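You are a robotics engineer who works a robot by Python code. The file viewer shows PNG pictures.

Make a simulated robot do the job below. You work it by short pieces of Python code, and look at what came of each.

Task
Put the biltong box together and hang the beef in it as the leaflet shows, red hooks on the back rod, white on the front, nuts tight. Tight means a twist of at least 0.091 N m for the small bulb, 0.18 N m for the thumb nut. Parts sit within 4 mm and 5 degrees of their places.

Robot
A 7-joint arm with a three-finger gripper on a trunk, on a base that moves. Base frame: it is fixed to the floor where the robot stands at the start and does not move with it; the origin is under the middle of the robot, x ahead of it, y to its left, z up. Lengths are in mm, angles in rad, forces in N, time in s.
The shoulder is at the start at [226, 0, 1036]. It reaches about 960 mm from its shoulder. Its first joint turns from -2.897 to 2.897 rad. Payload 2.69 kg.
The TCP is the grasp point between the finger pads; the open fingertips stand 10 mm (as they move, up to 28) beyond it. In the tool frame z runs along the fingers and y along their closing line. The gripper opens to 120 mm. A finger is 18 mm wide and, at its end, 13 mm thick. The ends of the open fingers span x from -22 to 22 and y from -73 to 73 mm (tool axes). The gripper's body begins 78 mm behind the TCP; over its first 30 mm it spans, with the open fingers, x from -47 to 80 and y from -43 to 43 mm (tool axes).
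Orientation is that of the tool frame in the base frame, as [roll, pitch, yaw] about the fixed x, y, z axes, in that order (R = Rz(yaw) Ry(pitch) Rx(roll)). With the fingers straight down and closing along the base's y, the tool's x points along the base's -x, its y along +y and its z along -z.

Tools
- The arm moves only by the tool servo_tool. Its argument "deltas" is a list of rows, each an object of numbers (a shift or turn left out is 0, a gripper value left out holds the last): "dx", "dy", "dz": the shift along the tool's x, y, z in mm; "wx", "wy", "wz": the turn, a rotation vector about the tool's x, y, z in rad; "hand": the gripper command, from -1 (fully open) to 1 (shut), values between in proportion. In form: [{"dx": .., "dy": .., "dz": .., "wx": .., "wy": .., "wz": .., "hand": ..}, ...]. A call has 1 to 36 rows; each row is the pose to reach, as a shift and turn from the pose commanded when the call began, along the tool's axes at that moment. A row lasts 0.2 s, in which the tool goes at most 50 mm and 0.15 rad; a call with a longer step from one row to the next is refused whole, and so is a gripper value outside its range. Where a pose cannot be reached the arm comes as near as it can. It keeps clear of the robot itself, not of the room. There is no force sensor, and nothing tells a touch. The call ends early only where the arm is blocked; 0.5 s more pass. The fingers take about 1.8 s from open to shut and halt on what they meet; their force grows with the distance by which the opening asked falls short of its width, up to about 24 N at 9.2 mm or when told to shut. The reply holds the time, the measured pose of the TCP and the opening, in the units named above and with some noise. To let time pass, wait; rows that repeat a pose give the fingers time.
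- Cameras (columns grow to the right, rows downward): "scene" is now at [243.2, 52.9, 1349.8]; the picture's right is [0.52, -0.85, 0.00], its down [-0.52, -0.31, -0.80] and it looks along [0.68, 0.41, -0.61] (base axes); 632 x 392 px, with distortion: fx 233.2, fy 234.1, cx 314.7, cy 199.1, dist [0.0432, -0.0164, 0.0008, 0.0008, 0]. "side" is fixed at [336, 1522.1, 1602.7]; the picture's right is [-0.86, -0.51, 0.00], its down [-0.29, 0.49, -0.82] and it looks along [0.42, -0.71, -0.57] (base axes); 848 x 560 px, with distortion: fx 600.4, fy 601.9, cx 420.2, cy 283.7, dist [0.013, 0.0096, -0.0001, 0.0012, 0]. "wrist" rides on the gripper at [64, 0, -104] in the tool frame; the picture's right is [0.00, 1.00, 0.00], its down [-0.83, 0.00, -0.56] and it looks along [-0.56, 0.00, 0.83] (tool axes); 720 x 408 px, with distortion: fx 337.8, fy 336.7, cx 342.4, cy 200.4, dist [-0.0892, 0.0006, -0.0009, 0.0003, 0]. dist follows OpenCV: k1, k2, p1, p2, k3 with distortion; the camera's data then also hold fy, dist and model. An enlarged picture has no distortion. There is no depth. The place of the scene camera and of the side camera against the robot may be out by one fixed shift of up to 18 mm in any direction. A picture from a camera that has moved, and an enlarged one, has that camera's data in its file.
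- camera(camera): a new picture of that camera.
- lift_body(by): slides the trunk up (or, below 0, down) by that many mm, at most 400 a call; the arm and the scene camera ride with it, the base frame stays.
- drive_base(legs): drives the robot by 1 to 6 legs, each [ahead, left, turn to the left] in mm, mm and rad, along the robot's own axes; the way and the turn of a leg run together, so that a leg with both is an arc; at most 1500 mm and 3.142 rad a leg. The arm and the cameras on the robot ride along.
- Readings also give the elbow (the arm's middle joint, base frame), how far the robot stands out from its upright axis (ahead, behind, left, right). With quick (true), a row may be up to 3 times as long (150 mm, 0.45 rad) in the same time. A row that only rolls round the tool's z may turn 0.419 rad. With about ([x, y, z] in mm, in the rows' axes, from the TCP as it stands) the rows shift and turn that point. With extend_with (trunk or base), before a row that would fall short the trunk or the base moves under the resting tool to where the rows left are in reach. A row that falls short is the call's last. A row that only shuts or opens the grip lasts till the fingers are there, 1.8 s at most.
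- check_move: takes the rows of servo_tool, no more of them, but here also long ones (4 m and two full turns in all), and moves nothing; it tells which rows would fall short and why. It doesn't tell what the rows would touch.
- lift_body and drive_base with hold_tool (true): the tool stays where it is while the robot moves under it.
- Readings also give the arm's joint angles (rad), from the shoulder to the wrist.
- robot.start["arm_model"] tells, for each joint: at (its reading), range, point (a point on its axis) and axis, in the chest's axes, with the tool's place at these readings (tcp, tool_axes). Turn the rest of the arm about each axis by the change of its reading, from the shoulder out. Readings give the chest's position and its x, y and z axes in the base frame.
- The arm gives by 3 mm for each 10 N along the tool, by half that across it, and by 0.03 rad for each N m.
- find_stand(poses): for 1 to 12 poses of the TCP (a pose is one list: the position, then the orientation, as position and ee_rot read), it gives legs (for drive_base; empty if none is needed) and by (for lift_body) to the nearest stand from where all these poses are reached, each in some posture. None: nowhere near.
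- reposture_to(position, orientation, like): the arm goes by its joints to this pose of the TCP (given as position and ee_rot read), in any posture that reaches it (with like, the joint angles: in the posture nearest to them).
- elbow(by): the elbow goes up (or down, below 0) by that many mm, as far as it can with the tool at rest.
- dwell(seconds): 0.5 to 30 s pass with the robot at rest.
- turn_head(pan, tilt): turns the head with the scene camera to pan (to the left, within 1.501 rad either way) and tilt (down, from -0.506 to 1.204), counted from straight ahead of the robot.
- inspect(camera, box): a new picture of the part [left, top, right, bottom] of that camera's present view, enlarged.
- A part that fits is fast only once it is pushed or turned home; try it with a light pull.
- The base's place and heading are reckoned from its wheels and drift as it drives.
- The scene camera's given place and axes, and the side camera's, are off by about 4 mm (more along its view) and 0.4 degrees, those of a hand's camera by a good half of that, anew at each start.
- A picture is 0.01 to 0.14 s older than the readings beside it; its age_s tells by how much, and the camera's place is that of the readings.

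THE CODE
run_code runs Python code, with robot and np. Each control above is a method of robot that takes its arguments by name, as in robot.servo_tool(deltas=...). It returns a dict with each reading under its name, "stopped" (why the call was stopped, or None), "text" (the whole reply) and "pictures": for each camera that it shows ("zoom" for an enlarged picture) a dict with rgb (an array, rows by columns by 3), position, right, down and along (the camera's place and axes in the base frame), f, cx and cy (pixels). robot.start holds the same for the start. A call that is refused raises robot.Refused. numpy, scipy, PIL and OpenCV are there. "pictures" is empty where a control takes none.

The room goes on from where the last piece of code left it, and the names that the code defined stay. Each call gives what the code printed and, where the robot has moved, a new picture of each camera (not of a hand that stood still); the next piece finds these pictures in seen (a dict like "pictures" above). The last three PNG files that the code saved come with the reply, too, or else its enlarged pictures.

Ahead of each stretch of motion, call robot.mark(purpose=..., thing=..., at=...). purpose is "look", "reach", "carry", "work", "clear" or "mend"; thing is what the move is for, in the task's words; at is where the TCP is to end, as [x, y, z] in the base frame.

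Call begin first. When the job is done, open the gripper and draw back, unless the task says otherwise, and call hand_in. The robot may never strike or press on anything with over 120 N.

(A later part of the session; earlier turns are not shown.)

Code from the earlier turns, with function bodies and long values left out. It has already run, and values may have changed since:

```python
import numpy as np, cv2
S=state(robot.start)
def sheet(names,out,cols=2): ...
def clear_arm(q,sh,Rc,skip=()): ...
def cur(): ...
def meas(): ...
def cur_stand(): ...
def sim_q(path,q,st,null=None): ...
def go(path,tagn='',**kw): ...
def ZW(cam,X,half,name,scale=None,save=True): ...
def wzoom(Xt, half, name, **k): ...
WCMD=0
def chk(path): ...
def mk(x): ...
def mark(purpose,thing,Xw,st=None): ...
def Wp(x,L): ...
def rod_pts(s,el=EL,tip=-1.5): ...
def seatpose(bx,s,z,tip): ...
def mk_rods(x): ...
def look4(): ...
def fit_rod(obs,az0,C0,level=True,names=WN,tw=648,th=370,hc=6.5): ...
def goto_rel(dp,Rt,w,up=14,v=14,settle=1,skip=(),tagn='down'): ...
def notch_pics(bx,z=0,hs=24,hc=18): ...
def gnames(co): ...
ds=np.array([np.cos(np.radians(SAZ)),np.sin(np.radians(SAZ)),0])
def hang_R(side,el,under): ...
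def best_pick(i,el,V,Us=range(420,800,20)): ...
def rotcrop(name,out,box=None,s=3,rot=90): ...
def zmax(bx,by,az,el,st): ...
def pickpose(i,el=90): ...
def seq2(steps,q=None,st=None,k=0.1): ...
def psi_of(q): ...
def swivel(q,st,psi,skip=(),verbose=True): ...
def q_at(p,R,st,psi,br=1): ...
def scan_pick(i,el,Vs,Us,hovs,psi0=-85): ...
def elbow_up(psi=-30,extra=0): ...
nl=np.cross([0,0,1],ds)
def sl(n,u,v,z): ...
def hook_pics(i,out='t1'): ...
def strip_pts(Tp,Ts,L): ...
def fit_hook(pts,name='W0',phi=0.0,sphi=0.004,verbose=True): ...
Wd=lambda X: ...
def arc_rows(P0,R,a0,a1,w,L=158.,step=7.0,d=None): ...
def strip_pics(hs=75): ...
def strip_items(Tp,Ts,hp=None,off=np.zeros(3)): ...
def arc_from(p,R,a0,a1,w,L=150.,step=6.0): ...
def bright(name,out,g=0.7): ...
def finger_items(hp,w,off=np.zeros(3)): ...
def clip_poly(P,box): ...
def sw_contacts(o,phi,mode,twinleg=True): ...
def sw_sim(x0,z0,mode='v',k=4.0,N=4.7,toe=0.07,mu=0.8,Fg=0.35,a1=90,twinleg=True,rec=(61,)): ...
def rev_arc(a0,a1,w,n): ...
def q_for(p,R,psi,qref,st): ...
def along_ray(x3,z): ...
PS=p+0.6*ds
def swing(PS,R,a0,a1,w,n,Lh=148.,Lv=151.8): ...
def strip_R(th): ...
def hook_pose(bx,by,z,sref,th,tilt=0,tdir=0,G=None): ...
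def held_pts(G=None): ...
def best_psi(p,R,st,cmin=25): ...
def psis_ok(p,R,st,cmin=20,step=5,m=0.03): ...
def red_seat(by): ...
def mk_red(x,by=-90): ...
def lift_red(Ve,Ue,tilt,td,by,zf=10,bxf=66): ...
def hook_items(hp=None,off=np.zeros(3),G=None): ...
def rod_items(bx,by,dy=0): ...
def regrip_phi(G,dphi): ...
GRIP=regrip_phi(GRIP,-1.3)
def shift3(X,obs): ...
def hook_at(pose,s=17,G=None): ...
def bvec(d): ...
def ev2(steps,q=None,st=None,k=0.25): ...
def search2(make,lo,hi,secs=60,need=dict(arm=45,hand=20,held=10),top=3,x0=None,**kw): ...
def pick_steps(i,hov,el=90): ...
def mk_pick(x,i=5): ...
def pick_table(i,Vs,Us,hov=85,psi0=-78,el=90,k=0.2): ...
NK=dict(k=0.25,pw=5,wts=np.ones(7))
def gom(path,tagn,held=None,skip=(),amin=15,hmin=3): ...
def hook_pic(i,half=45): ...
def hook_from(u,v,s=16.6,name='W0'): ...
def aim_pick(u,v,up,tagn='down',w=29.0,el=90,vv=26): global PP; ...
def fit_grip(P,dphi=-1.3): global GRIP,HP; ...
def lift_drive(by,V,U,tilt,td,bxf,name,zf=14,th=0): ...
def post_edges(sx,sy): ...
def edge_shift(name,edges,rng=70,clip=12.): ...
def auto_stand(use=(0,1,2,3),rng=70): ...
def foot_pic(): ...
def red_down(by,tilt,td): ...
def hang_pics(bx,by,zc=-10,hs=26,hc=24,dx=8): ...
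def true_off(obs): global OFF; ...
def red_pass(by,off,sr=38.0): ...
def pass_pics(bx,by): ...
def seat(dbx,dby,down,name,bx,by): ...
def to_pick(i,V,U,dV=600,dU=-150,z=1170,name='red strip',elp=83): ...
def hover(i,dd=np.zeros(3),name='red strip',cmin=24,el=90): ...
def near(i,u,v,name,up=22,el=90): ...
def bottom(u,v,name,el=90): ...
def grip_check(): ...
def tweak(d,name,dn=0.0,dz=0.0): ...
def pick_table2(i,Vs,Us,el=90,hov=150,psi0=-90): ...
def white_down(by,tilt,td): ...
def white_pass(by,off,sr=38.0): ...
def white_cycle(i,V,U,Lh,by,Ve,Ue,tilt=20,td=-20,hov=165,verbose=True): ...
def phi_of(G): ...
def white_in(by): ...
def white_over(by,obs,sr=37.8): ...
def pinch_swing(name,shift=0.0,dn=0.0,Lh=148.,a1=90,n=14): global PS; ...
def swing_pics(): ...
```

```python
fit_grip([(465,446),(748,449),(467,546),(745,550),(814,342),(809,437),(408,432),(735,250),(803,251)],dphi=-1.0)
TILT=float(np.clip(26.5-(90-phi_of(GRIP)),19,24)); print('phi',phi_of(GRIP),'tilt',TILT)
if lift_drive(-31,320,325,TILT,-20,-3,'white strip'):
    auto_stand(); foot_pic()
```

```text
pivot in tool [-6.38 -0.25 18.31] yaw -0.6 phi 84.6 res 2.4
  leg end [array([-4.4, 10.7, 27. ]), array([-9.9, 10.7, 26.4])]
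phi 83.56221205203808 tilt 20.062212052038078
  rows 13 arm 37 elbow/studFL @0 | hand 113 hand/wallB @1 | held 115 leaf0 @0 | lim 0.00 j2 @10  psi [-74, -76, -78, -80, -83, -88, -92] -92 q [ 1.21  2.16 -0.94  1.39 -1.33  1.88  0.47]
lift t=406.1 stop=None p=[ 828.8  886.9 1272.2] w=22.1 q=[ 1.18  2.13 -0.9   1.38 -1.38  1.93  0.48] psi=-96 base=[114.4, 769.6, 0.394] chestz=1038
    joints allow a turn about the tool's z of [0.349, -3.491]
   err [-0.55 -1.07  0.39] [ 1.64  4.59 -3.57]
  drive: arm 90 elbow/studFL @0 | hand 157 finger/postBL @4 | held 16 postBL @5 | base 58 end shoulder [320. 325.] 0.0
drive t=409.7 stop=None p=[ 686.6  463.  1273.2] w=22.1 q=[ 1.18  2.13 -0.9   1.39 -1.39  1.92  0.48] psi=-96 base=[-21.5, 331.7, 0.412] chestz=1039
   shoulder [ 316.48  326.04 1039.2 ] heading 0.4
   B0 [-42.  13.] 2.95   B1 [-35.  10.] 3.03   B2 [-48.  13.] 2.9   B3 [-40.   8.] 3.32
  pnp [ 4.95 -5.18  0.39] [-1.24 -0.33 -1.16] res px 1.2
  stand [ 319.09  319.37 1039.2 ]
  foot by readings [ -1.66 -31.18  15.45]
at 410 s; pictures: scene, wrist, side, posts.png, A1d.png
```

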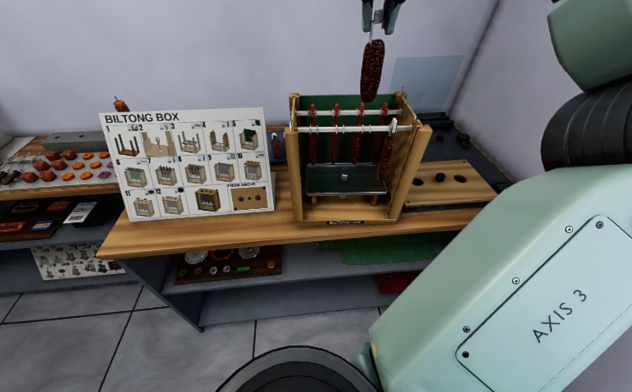

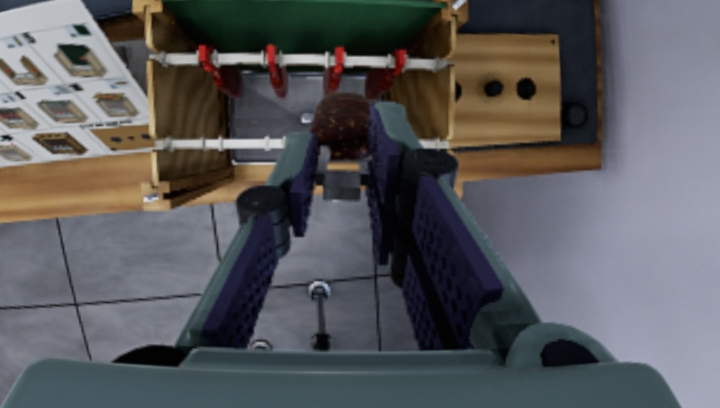

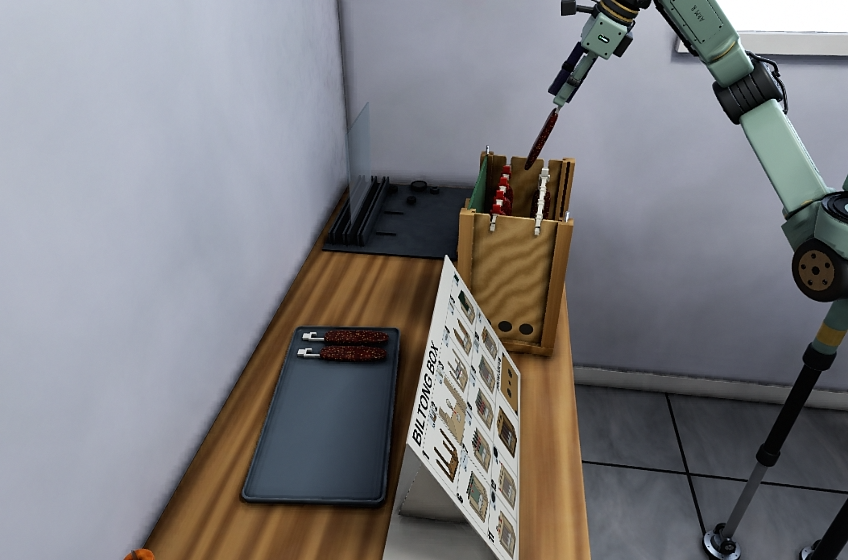

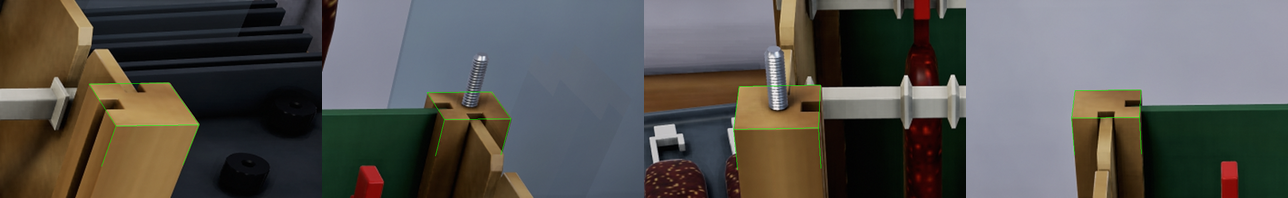

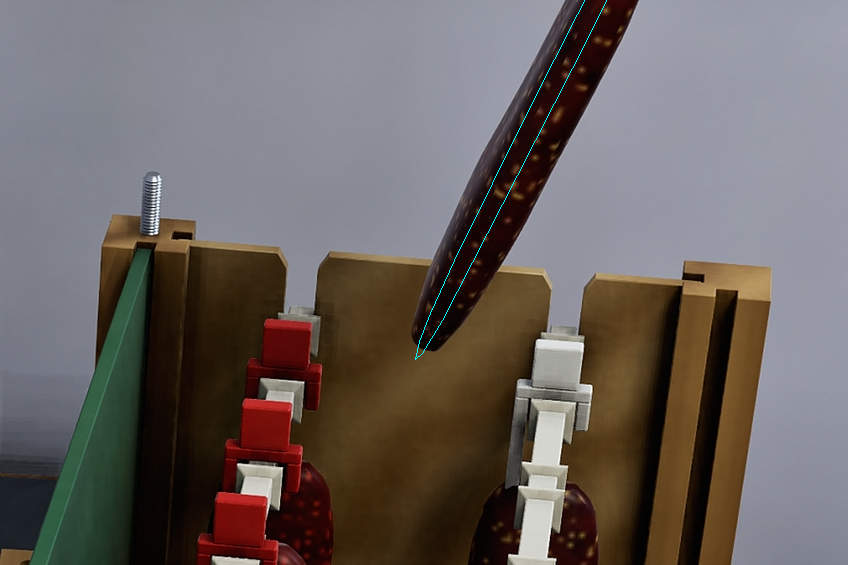

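```python
white_in(-31.0)
```

```text
rows 9 arm 177 fore/postFR @8 | hand 23 finger/redhooks @8 | held 9 rodF @6 | lim 0.04 j2 @0  psi [-95, -93, -92, -91, -90, -88, -87, -86, -85] -85 q [ 1.06  2.04 -1.29  1.29 -1.28  1.89  1.2 ]
down t=412.4 stop=None p=[ 739.6  457.3 1120.6] w=22.1 q=[ 1.04  2.   -1.24  1.29 -1.33  1.93  1.21] psi=-89 base=[-21.6, 331.4, 0.412] chestz=1039
    joints allow a turn about the tool's z of [1.745, -4.189]
   err [-0.76  0.95  3.08] [ 0.03 -4.07  2.25]
t1 tile 645 429
hook s=17 by readings [-11.34 -29.89  17.06]
at 412 s; pictures: scene, wrist, side, t1.png
```

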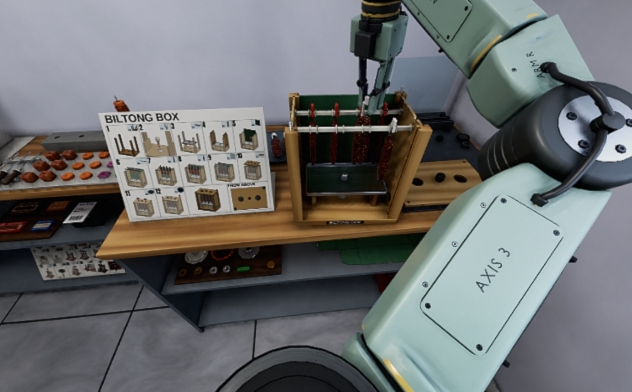

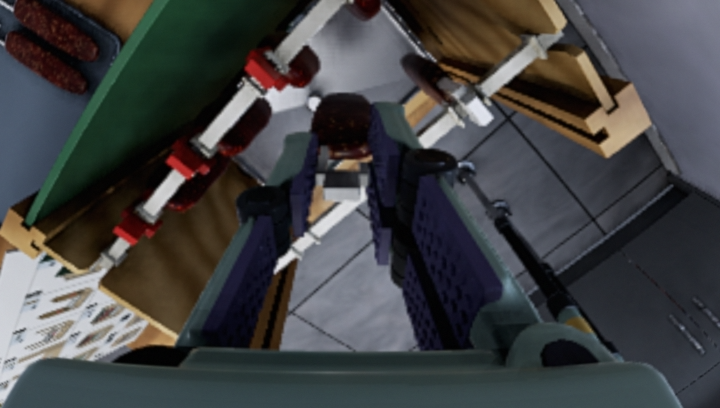

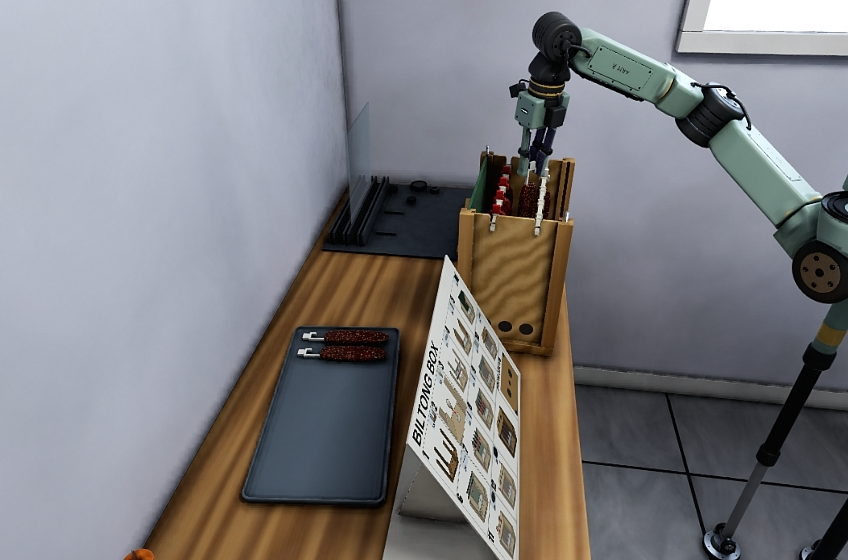

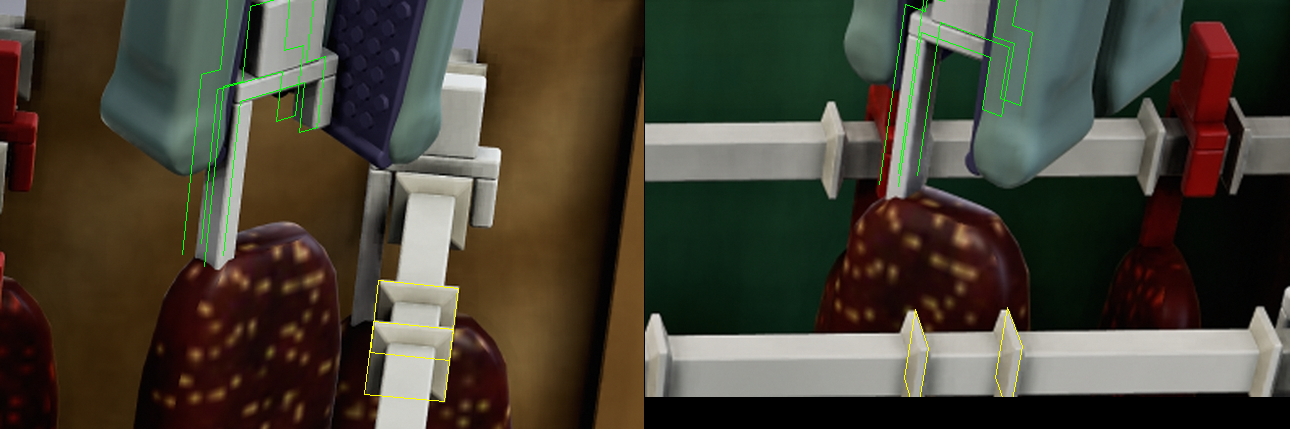

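```python
white_over(-31.0,[('A0',12,-3),('B0',8,4)])
```

```text
offset [-1.87 -1.01  0.2 ] res [ 0.1  0.4  0.2 -0.3]
  true hook [-13.21 -30.9   17.26] true-cmd [-2.21  0.1   3.26]
  rows 10 arm 170 fore/postFR @0 | hand 68 finger/postFR @9  | lim 0.09 j6 @0  psi [-87, -86, -84, -83, -82, -81, -80, -79, -79, -80] -80 q [ 1.12  2.07 -1.35  1.41 -1.21  1.89  2.03]
pass t=414.8 stop=None p=[ 711.4  443.  1096.7] w=22.1 q=[ 1.11  2.02 -1.29  1.41 -1.26  1.94  2.04] psi=-84 base=[-21.6, 331.4, 0.412] chestz=1039
    joints allow a turn about the tool's z of [0.873, -5.061]
   err [-0.52 -2.49  1.27] [-1.29 -1.3  -2.47]
t1 tile 648 429
hook s=17 by readings [-39.66 -33.32  -6.83]
at 415 s; pictures: scene, wrist, side, t1.png
```

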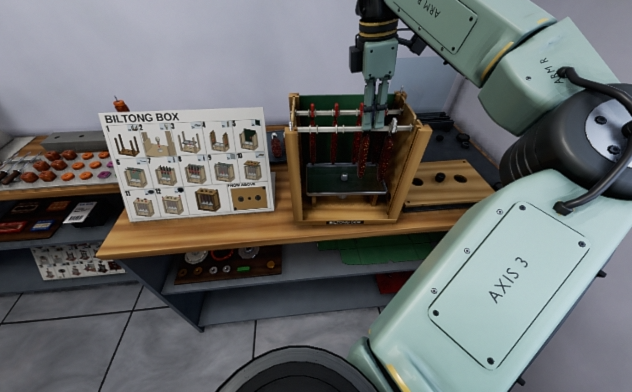

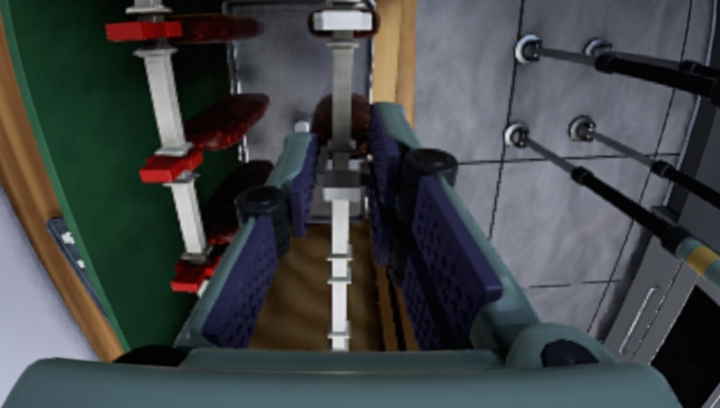

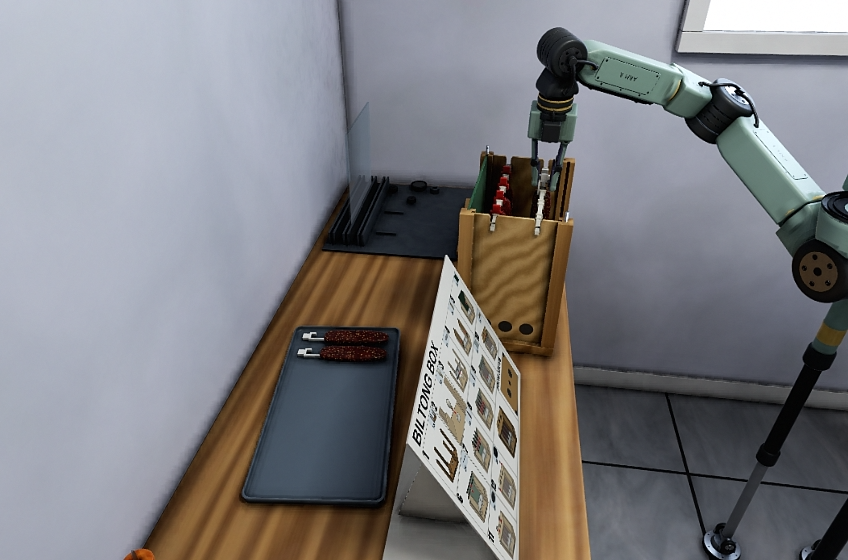

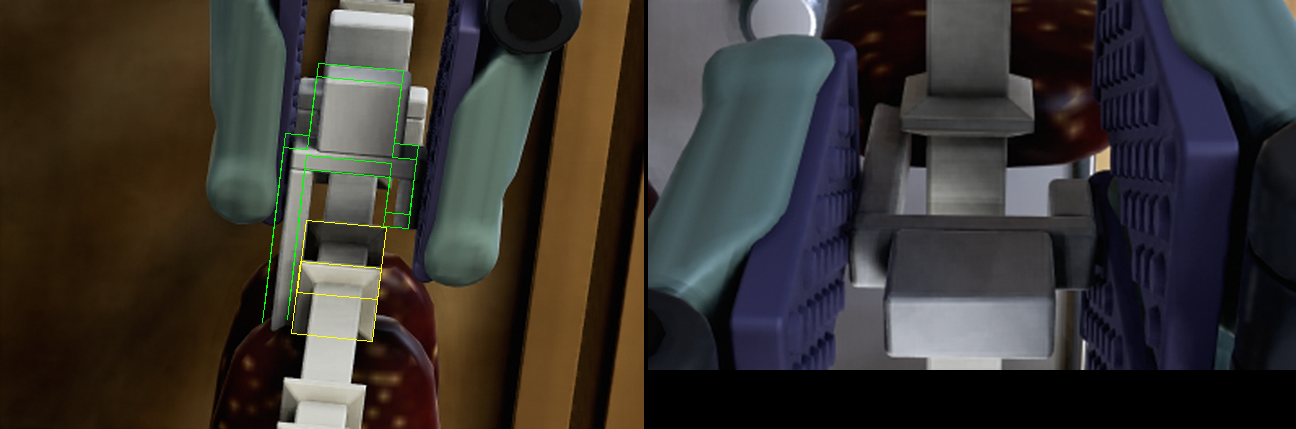

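```python
seat(0.8,0.5,16.5,'white strip',-40.4,-31)
```

```text
seat t=415.7 stop=None p=[ 713.2  447.6 1082. ] w=22.1 q=[ 1.11  2.   -1.31  1.44 -1.27  1.91  2.06] psi=-84 base=[-21.5, 331.4, 0.412] chestz=1039
    joints allow a turn about the tool's z of [0.873, -5.061]
   err [0.69 1.38 3.07] [-1.94  0.58 -1.69]
open t=416.3 stop=None p=[ 713.   447.6 1081.7] w=29.4 q=[ 1.11  2.   -1.31  1.44 -1.27  1.91  2.06] psi=-84 base=[-21.5, 331.4, 0.412] chestz=1039
    joints allow a turn about the tool's z of [0.873, -5.061]
   err [0.49 1.38 2.77] [ 0.6  -0.65 -1.47]
t1 tile 432 282
at 416 s; pictures: scene, wrist, side, t1.png
```

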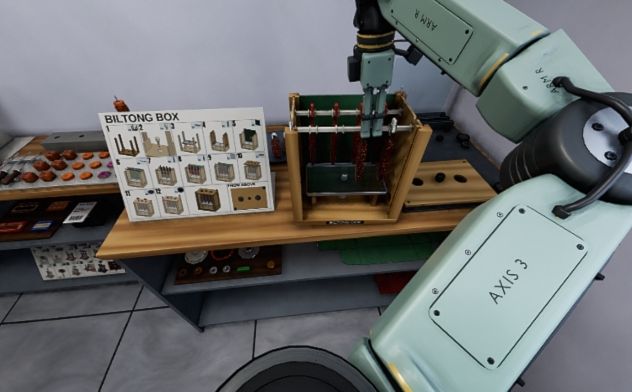

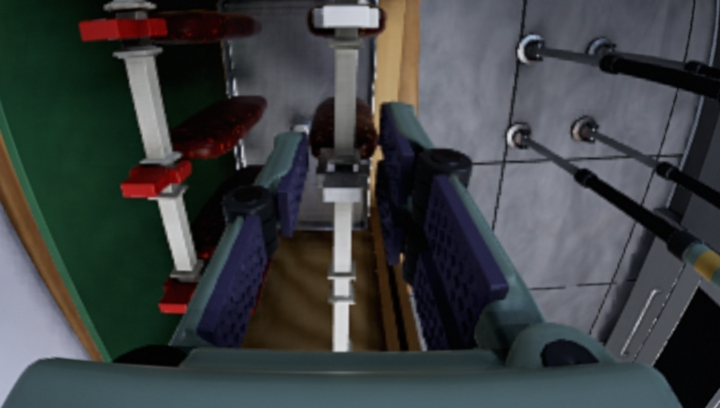

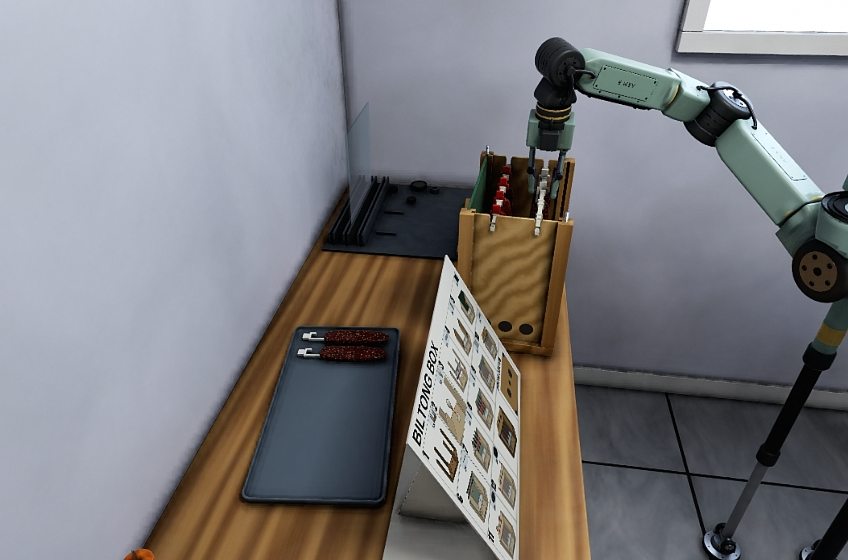

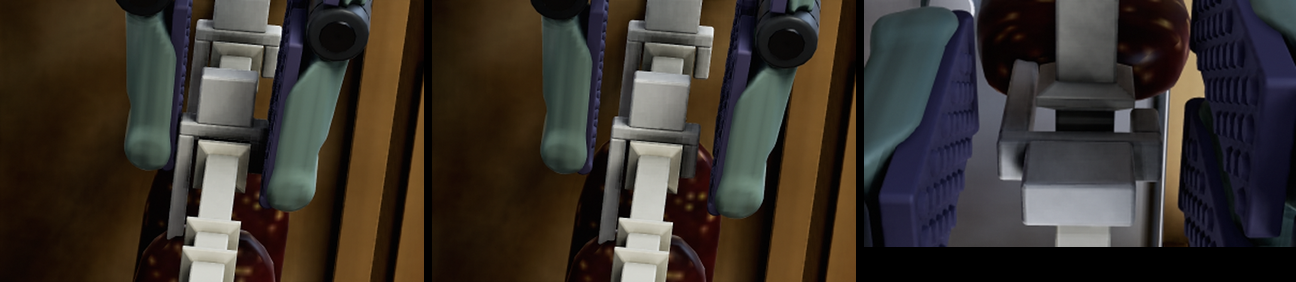

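```python
if to_pick(1,622,648,dV=605,dU=-200,name='white strip'): hover(1,name='white strip')
```

```text
rows 17 arm 160 elbow/postFR @15 | hand 66 finger/postFR @0  | lim 0.04 j6 @16  psi [-83, -83, -84, -85, -87, -88, -89, -91, -91] -91 q [ 0.66  2.08 -1.39  0.56 -1.41  1.97 -0.13]
out t=420.3 stop=None p=[ 820.6  475.2 1171.8] w=29.4 q=[ 0.64  2.07 -1.33  0.53 -1.48  1.99 -0.14] psi=-95 base=[-21.6, 331.4, 0.412] chestz=1039
    joints allow a turn about the tool's z of [3.142, -2.793]
   err [ 0.87 -0.76  1.8 ] [ 0.93 -0.42 -3.67]
  drive: arm 44 elbow/studFL @4 | hand 60 finger/panelB @0  | base 23 end shoulder [622. 648.] -0.0
drive t=423.5 stop=None p=[ 967.5  890.  1170.7] w=29.4 q=[ 0.64  2.07 -1.33  0.53 -1.48  1.99 -0.14] psi=-95 base=[118.7, 752.7, 0.401] chestz=1040
   shoulder [ 619.54  650.37 1040.  ] heading -0.1
  hover 190
  rows 6 arm 29 elbow/leaf5 @5 | hand 31 hand/wallB @5  | lim 0.04 j6 @0  psi [-94, -93, -92, -92, -91, -90] -90 q [ 0.66  1.84 -1.49  0.53 -1.5   1.84 -0.23]
hover t=425.7 stop=None p=[1017.4  854.3 1006.8] w=29.4 q=[ 0.65  1.84 -1.45  0.52 -1.54  1.86 -0.24] psi=-93 base=[118.8, 753.0, 0.401] chestz=1039
    joints allow a turn about the tool's z of [3.142, -2.618]
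   err [0.15 0.1  3.8 ] [ 1.76 -8.22  0.74]
   (np.float64(27.547835297427085), 'elbow/leaf5')
  elbow: psi -93 -> -31  dz 50 clr 28 elbow/leaf5 [ 0.53  2.08 -2.53  0.52 -0.52  1.63 -0.37]
elbow t=427.5 stop=None p=[1017.4  854.8 1006.9] w=29.4 q=[ 0.55  2.06 -2.44  0.5  -0.6   1.65 -0.36] psi=-36 base=[118.8, 753.1, 0.401] chestz=1037
   arm clearance (np.float64(78.56401533698147), 'elbow/leaf5')
at 427 s; pictures: scene, wrist, side, W0.png
```

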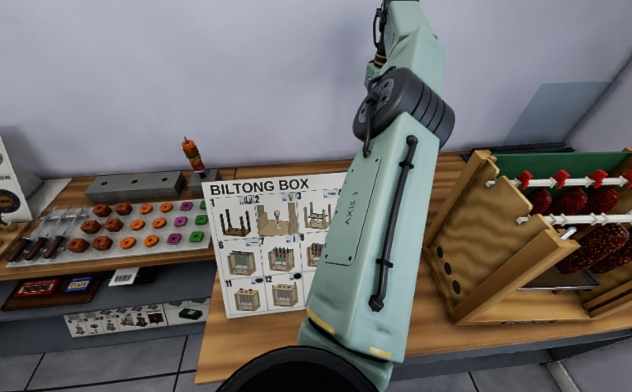

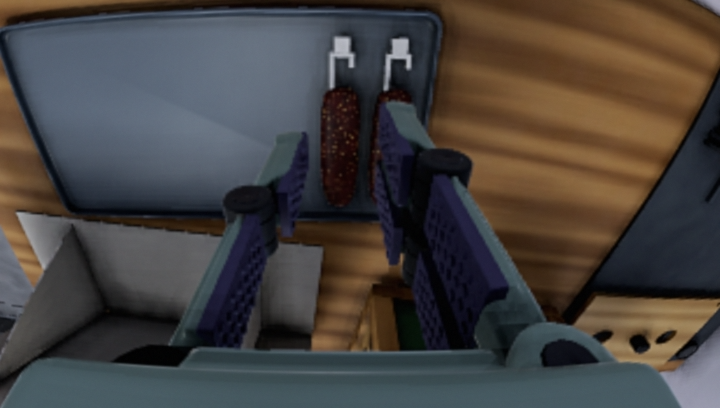

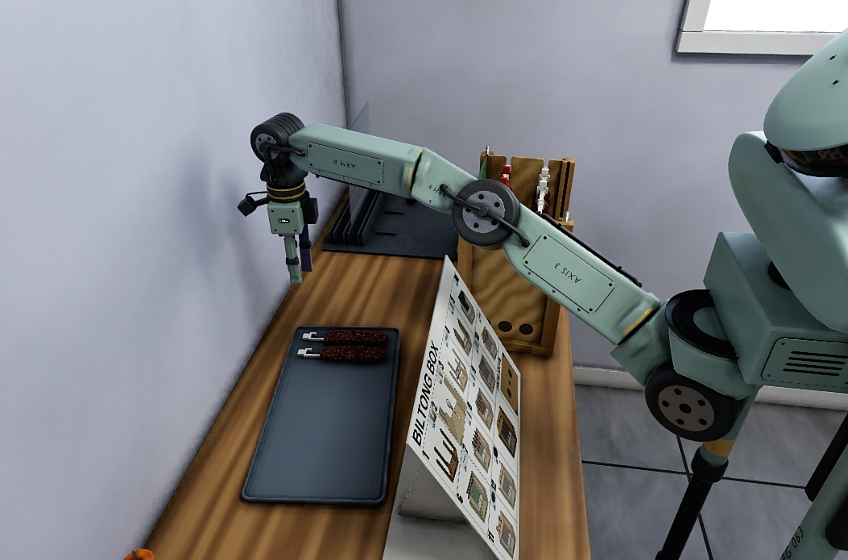

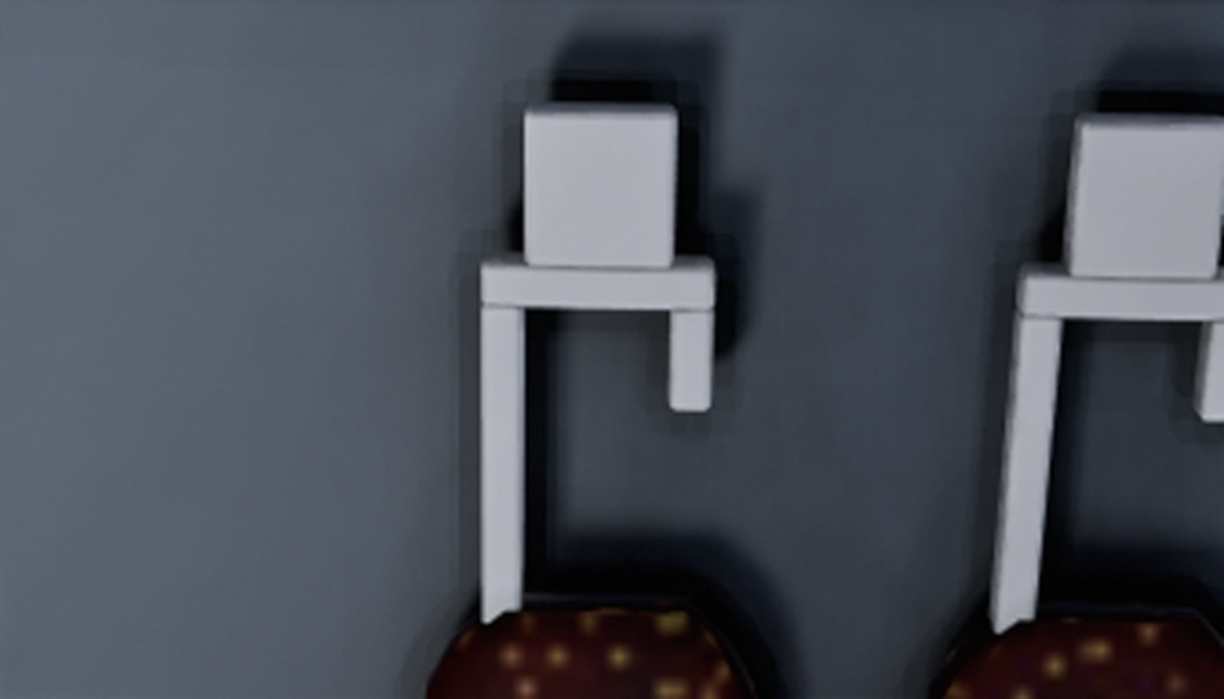

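```python
XP=4.0
near(1,598,309,'white strip',up=32)
```

```text
to go: along 1.2 across 0.8 down 192.3
  rows 7 arm 31 elbow/leaf5 @6 | hand 29 hand/wallB @6  | lim 0.11 j2 @0  psi [-39, -42, -44, -46, -48, -50, -52] -52 q [ 0.72  1.87 -2.17  0.82 -0.93  1.38 -0.17]
down t=429.2 stop=None p=[1017.5  856.2  844.4] w=29.4 q=[ 0.72  1.85 -2.11  0.81 -0.99  1.41 -0.17] psi=-56 base=[118.8, 753.0, 0.401] chestz=1039
    joints allow a turn about the tool's z of [3.142, -2.793]
   err [-0.38  0.75  1.7 ] [-1.53  0.73  5.53]
  now (np.float64(28.098710610592093), 'elbow/leaf5') at the pinch (np.float64(3.860986799544719), 'fore/leaf5')
  elbow: psi -56 -> -36  dz 27 clr 28 elbow/leaf5 [ 0.63  1.96 -2.45  0.81 -0.66  1.31 -0.26]
elbow t=430.1 stop=None p=[1017.2  856.4  844.7] w=29.4 q=[ 0.66  1.94 -2.37  0.81 -0.73  1.33 -0.23] psi=-41 base=[118.8, 753.0, 0.401] chestz=1039
   arm clearance (np.float64(44.985976182568805), 'elbow/leaf5')
at 430 s; pictures: scene, wrist, side, W0.png
```

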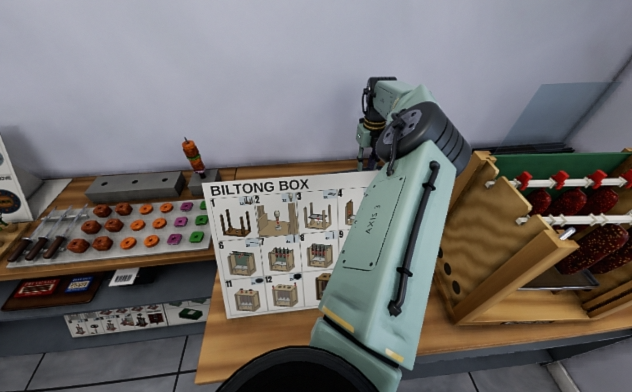

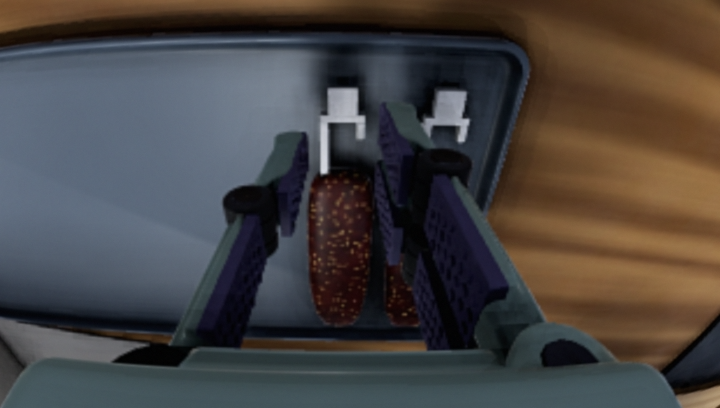

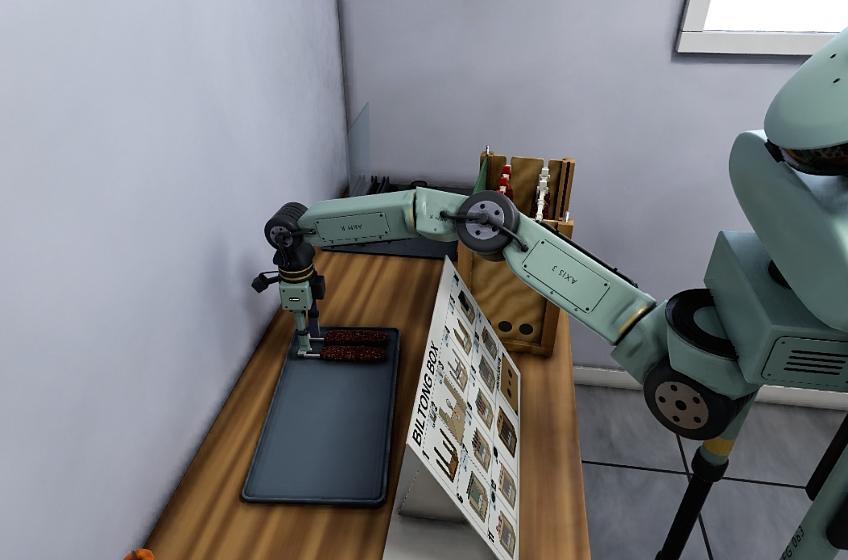

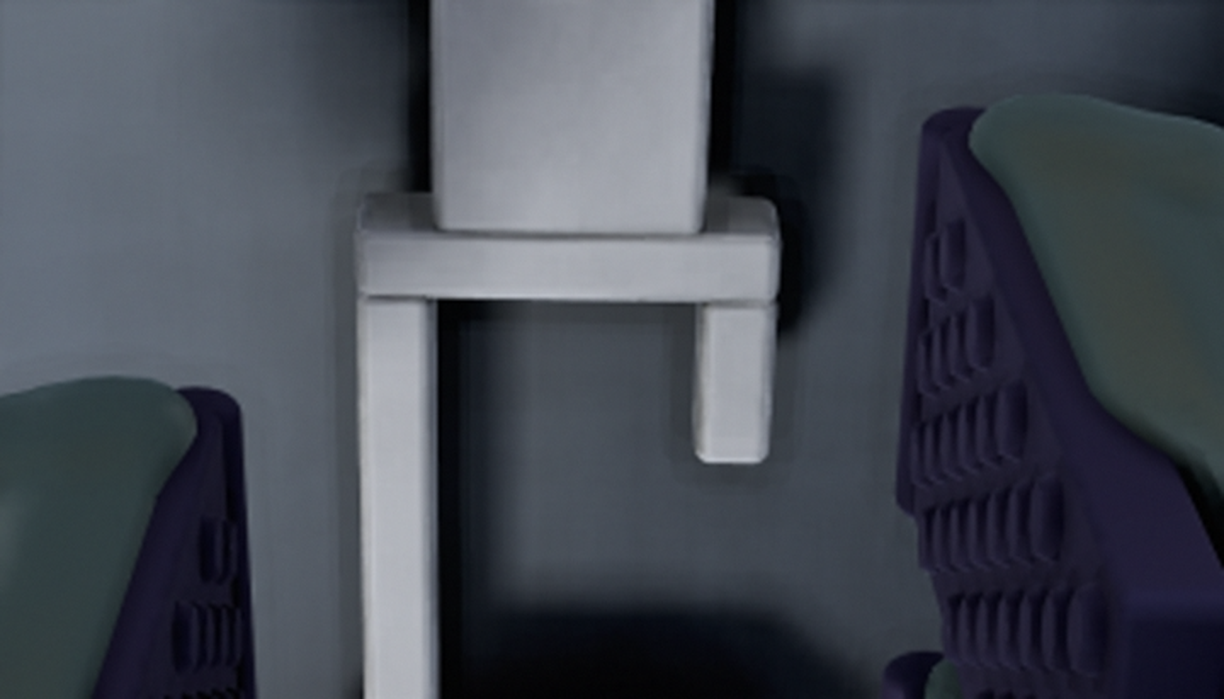

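```python
bottom(568,301,'white strip')
```

```text
to go: along 0.1 across 0.2 down 30.1
  rows 4 arm 22 fore/leaf5 @3 | hand 29 hand/wallB @0  | lim 0.22 j3 @0  psi [-42, -44, -46, -48] -48 q [ 0.7   1.86 -2.26  0.84 -0.87  1.31 -0.18]
down t=431.4 stop=None p=[1018.4  855.7  815.8] w=29.4 q=[ 0.68  1.87 -2.29  0.82 -0.84  1.31 -0.19] psi=-46 base=[118.8, 753.1, 0.401] chestz=1039
    joints allow a turn about the tool's z of [3.142, -2.793]
   err [ 0.51 -0.01  3.2 ] [-0.63 -0.13  0.12]
   (np.float64(25.35571674702915), 'fore/leaf5')
at 431 s; pictures: scene, wrist, side, W0.png
```

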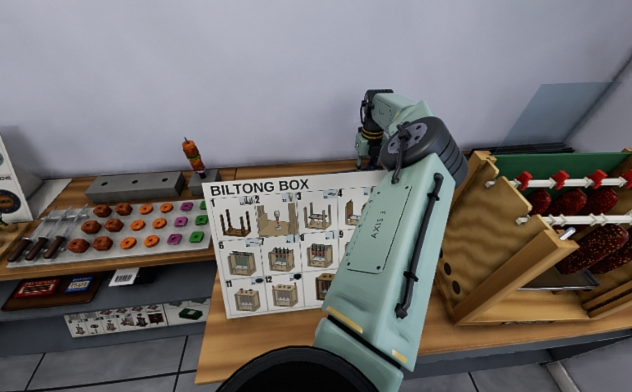

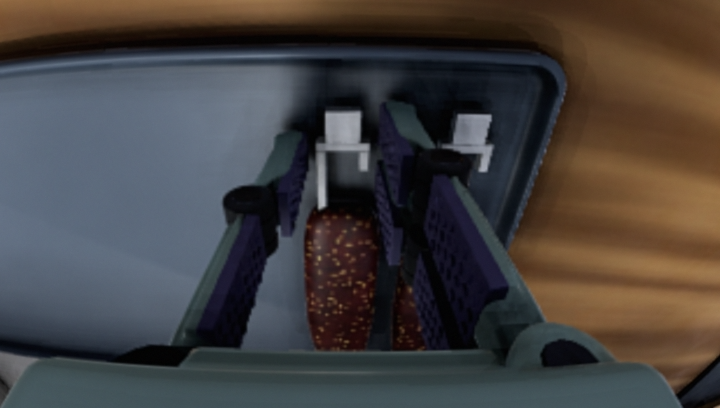

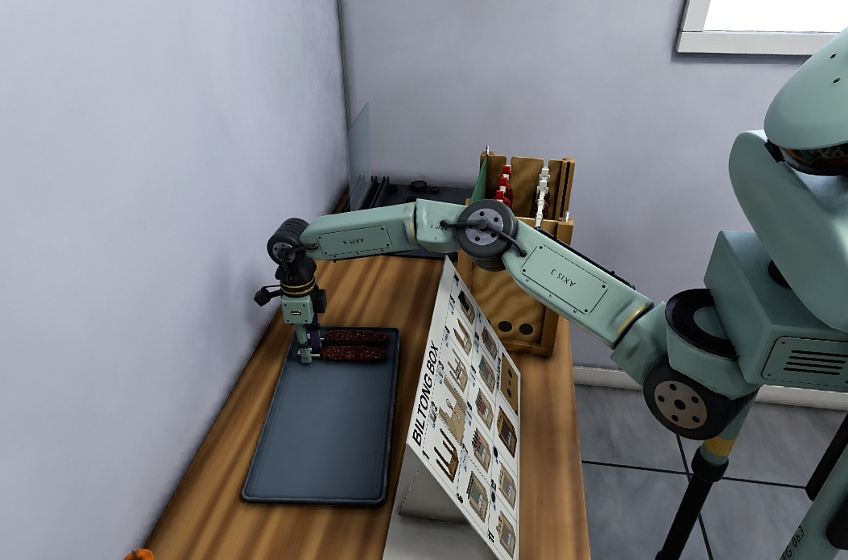

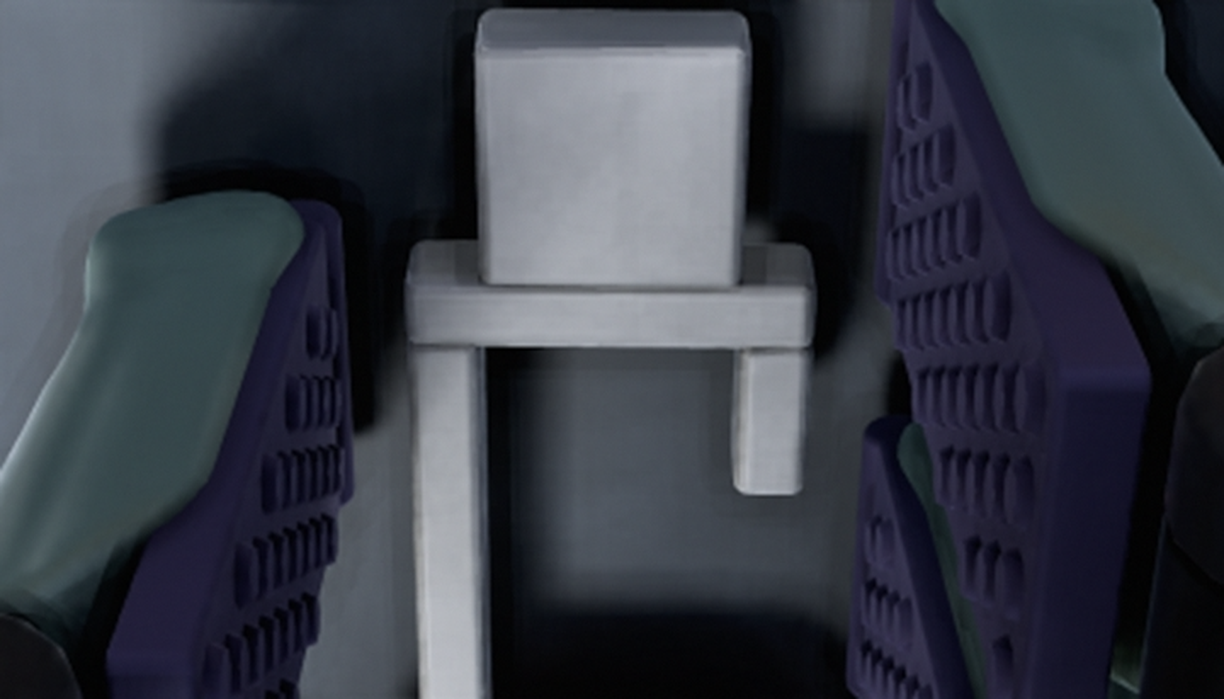

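```python
pinch_swing('white strip',Lh=50.,n=12)
```

```text
[29, 34, 39, 44, 49, 55, 58, 56, 53, 49, 45, 39] (np.float64(39.70698935530403), 'elbow/panelL') psi -75
swing t=434.7 stop=None p=[973.4 830.  967.3] w=22.1 q=[ 0.92  2.02 -1.87  1.01 -1.04  1.58 -0.09] psi=-63 base=[118.8, 753.0, 0.401] chestz=1039
    joints allow a turn about the tool's z of [3.142, -2.967]
   err [-1.21 -0.68  2.9 ] [-1.66 -0.71  0.12]
(np.float64(67.97337306698381), 'elbow/panelL')
t1 tile 644 429
at 435 s; pictures: scene, wrist, side, W0.png, t1.png
```

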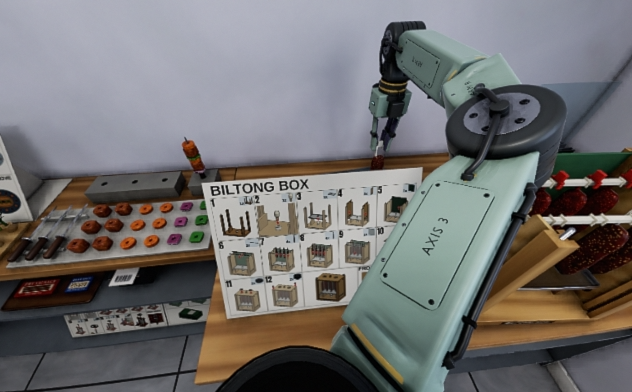

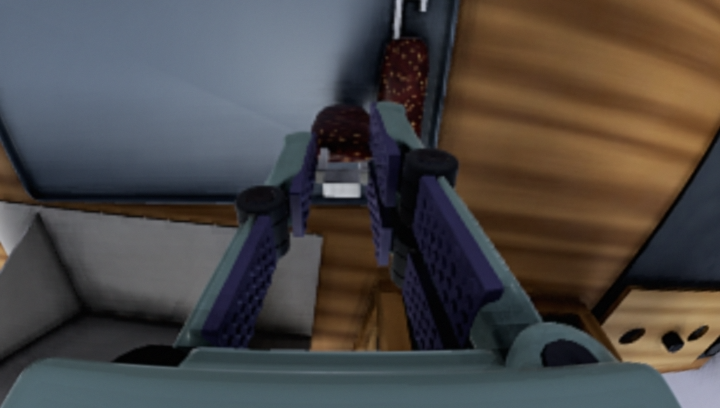

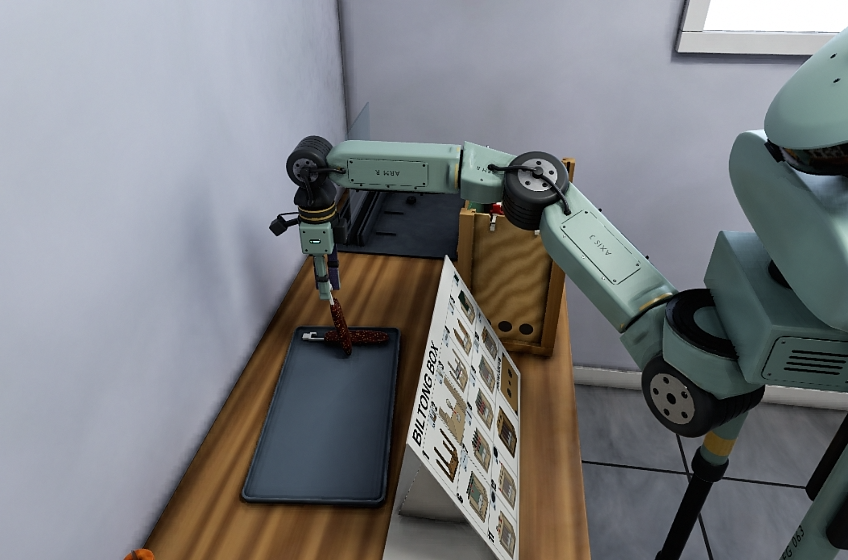

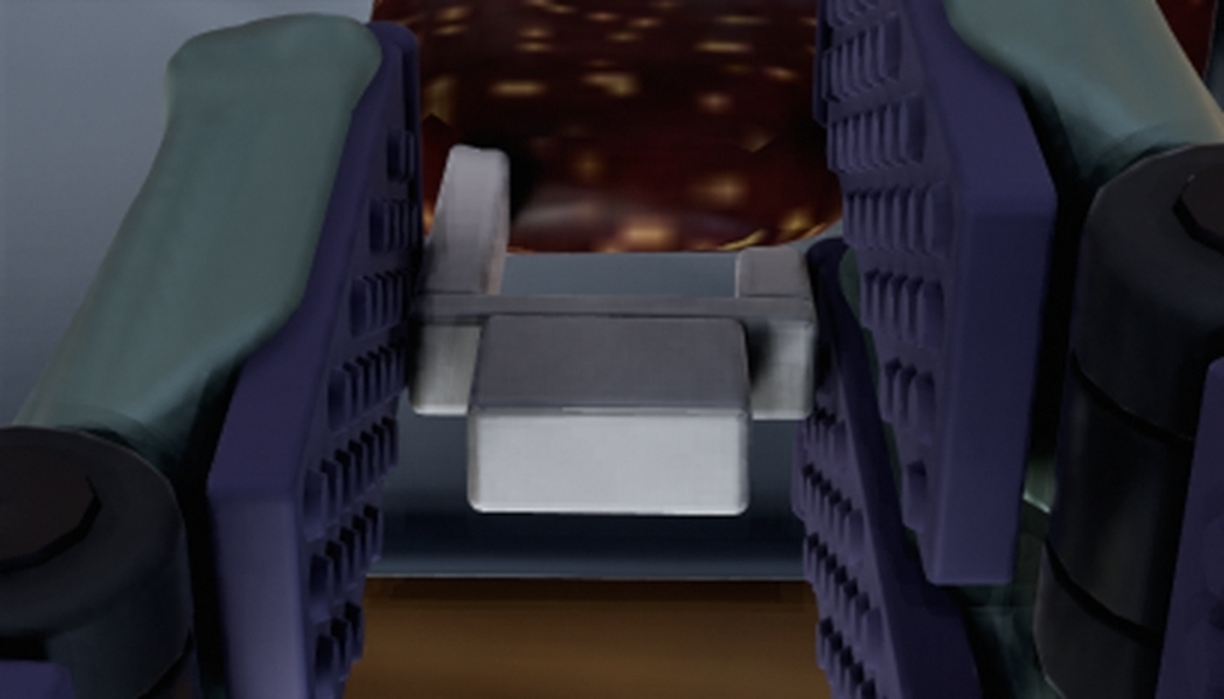

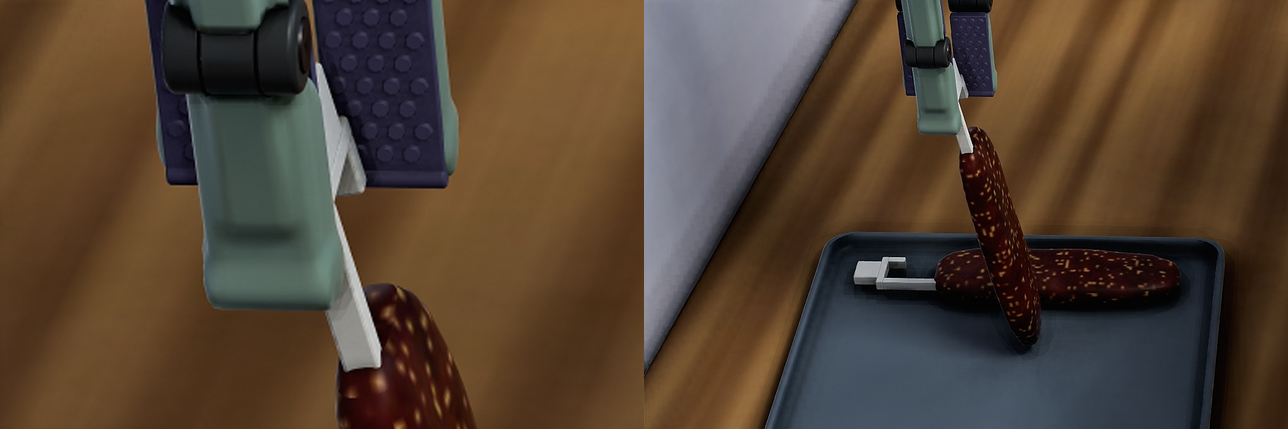

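```python
fit_grip([(467,408),(751,411),(468,513),(748,516),(816,321),(811,420),(410,415),(736,249),(805,250)],dphi=-1.0)
print(phi_of(GRIP), hook_at(meas(),181))
```

```text
pivot in tool [-5.89 -0.14 18.78] yaw -0.6 phi 80.4 res 2.1
  leg end [array([-4.6, 10.9, 27.6]), array([-10. ,  10.8,  26.5])]
79.39384002433091 [936.61 798.12 787.38]
at 435 s; pictures: none, as the robot has not moved
```

```python
TILT=float(np.clip(26.5-(90-phi_of(GRIP)),16,24)); print('tilt',TILT)
if lift_drive(29,320,385,TILT,-20,-3,'white strip'):
    auto_stand(); foot_pic()
```

```text
tilt 16.0
  rows 13 arm 61 elbow/panelL @0 | hand 75 hand/wallB @1 | held 142 leaf0 @0 | lim 0.00 j2 @7  psi [-65, -69, -72, -75, -81, -88, -93] -93 q [ 1.18  2.16 -0.96  1.33 -1.34  1.86  0.44]
lift t=438.0 stop=None p=[ 849.9  877.9 1279.4] w=22.1 q=[ 1.17  2.16 -0.95  1.3  -1.35  1.88  0.43] psi=-94 base=[118.8, 753.0, 0.401] chestz=1039
    joints allow a turn about the tool's z of [2.443, -3.316]
   err [ 1.36 -1.92  3.75] [4.02 2.9  4.36]
  drive: arm 95 elbow/studFL @0 | hand 165 finger/postBL @5 | held 19 postBL @6 | base 56 end shoulder [320. 385.] 0.0
drive t=440.7 stop=None p=[ 675.9  518.7 1278.9] w=22.1 q=[ 1.17  2.16 -0.95  1.31 -1.35  1.87  0.43] psi=-94 base=[-48.3, 387.1, 0.402] chestz=1038
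   shoulder [ 318.92  385.43 1038.  ] heading -0.1
   B0 [-34.  -2.] 3.06   B1 [-27.   0.] 3.03   B2 [-30.  -3.] 3.17   B3 [-24.  -1.] 3.35
  pnp [-0.1  -4.33 -0.15] [-0.6  -0.85 -0.56] res px 1.0
  stand [ 317.19  381.46 1038.  ]
  foot by readings [-5.1  24.87 17.2 ]
at 441 s; pictures: scene, wrist, side, posts.png, A1d.png
```

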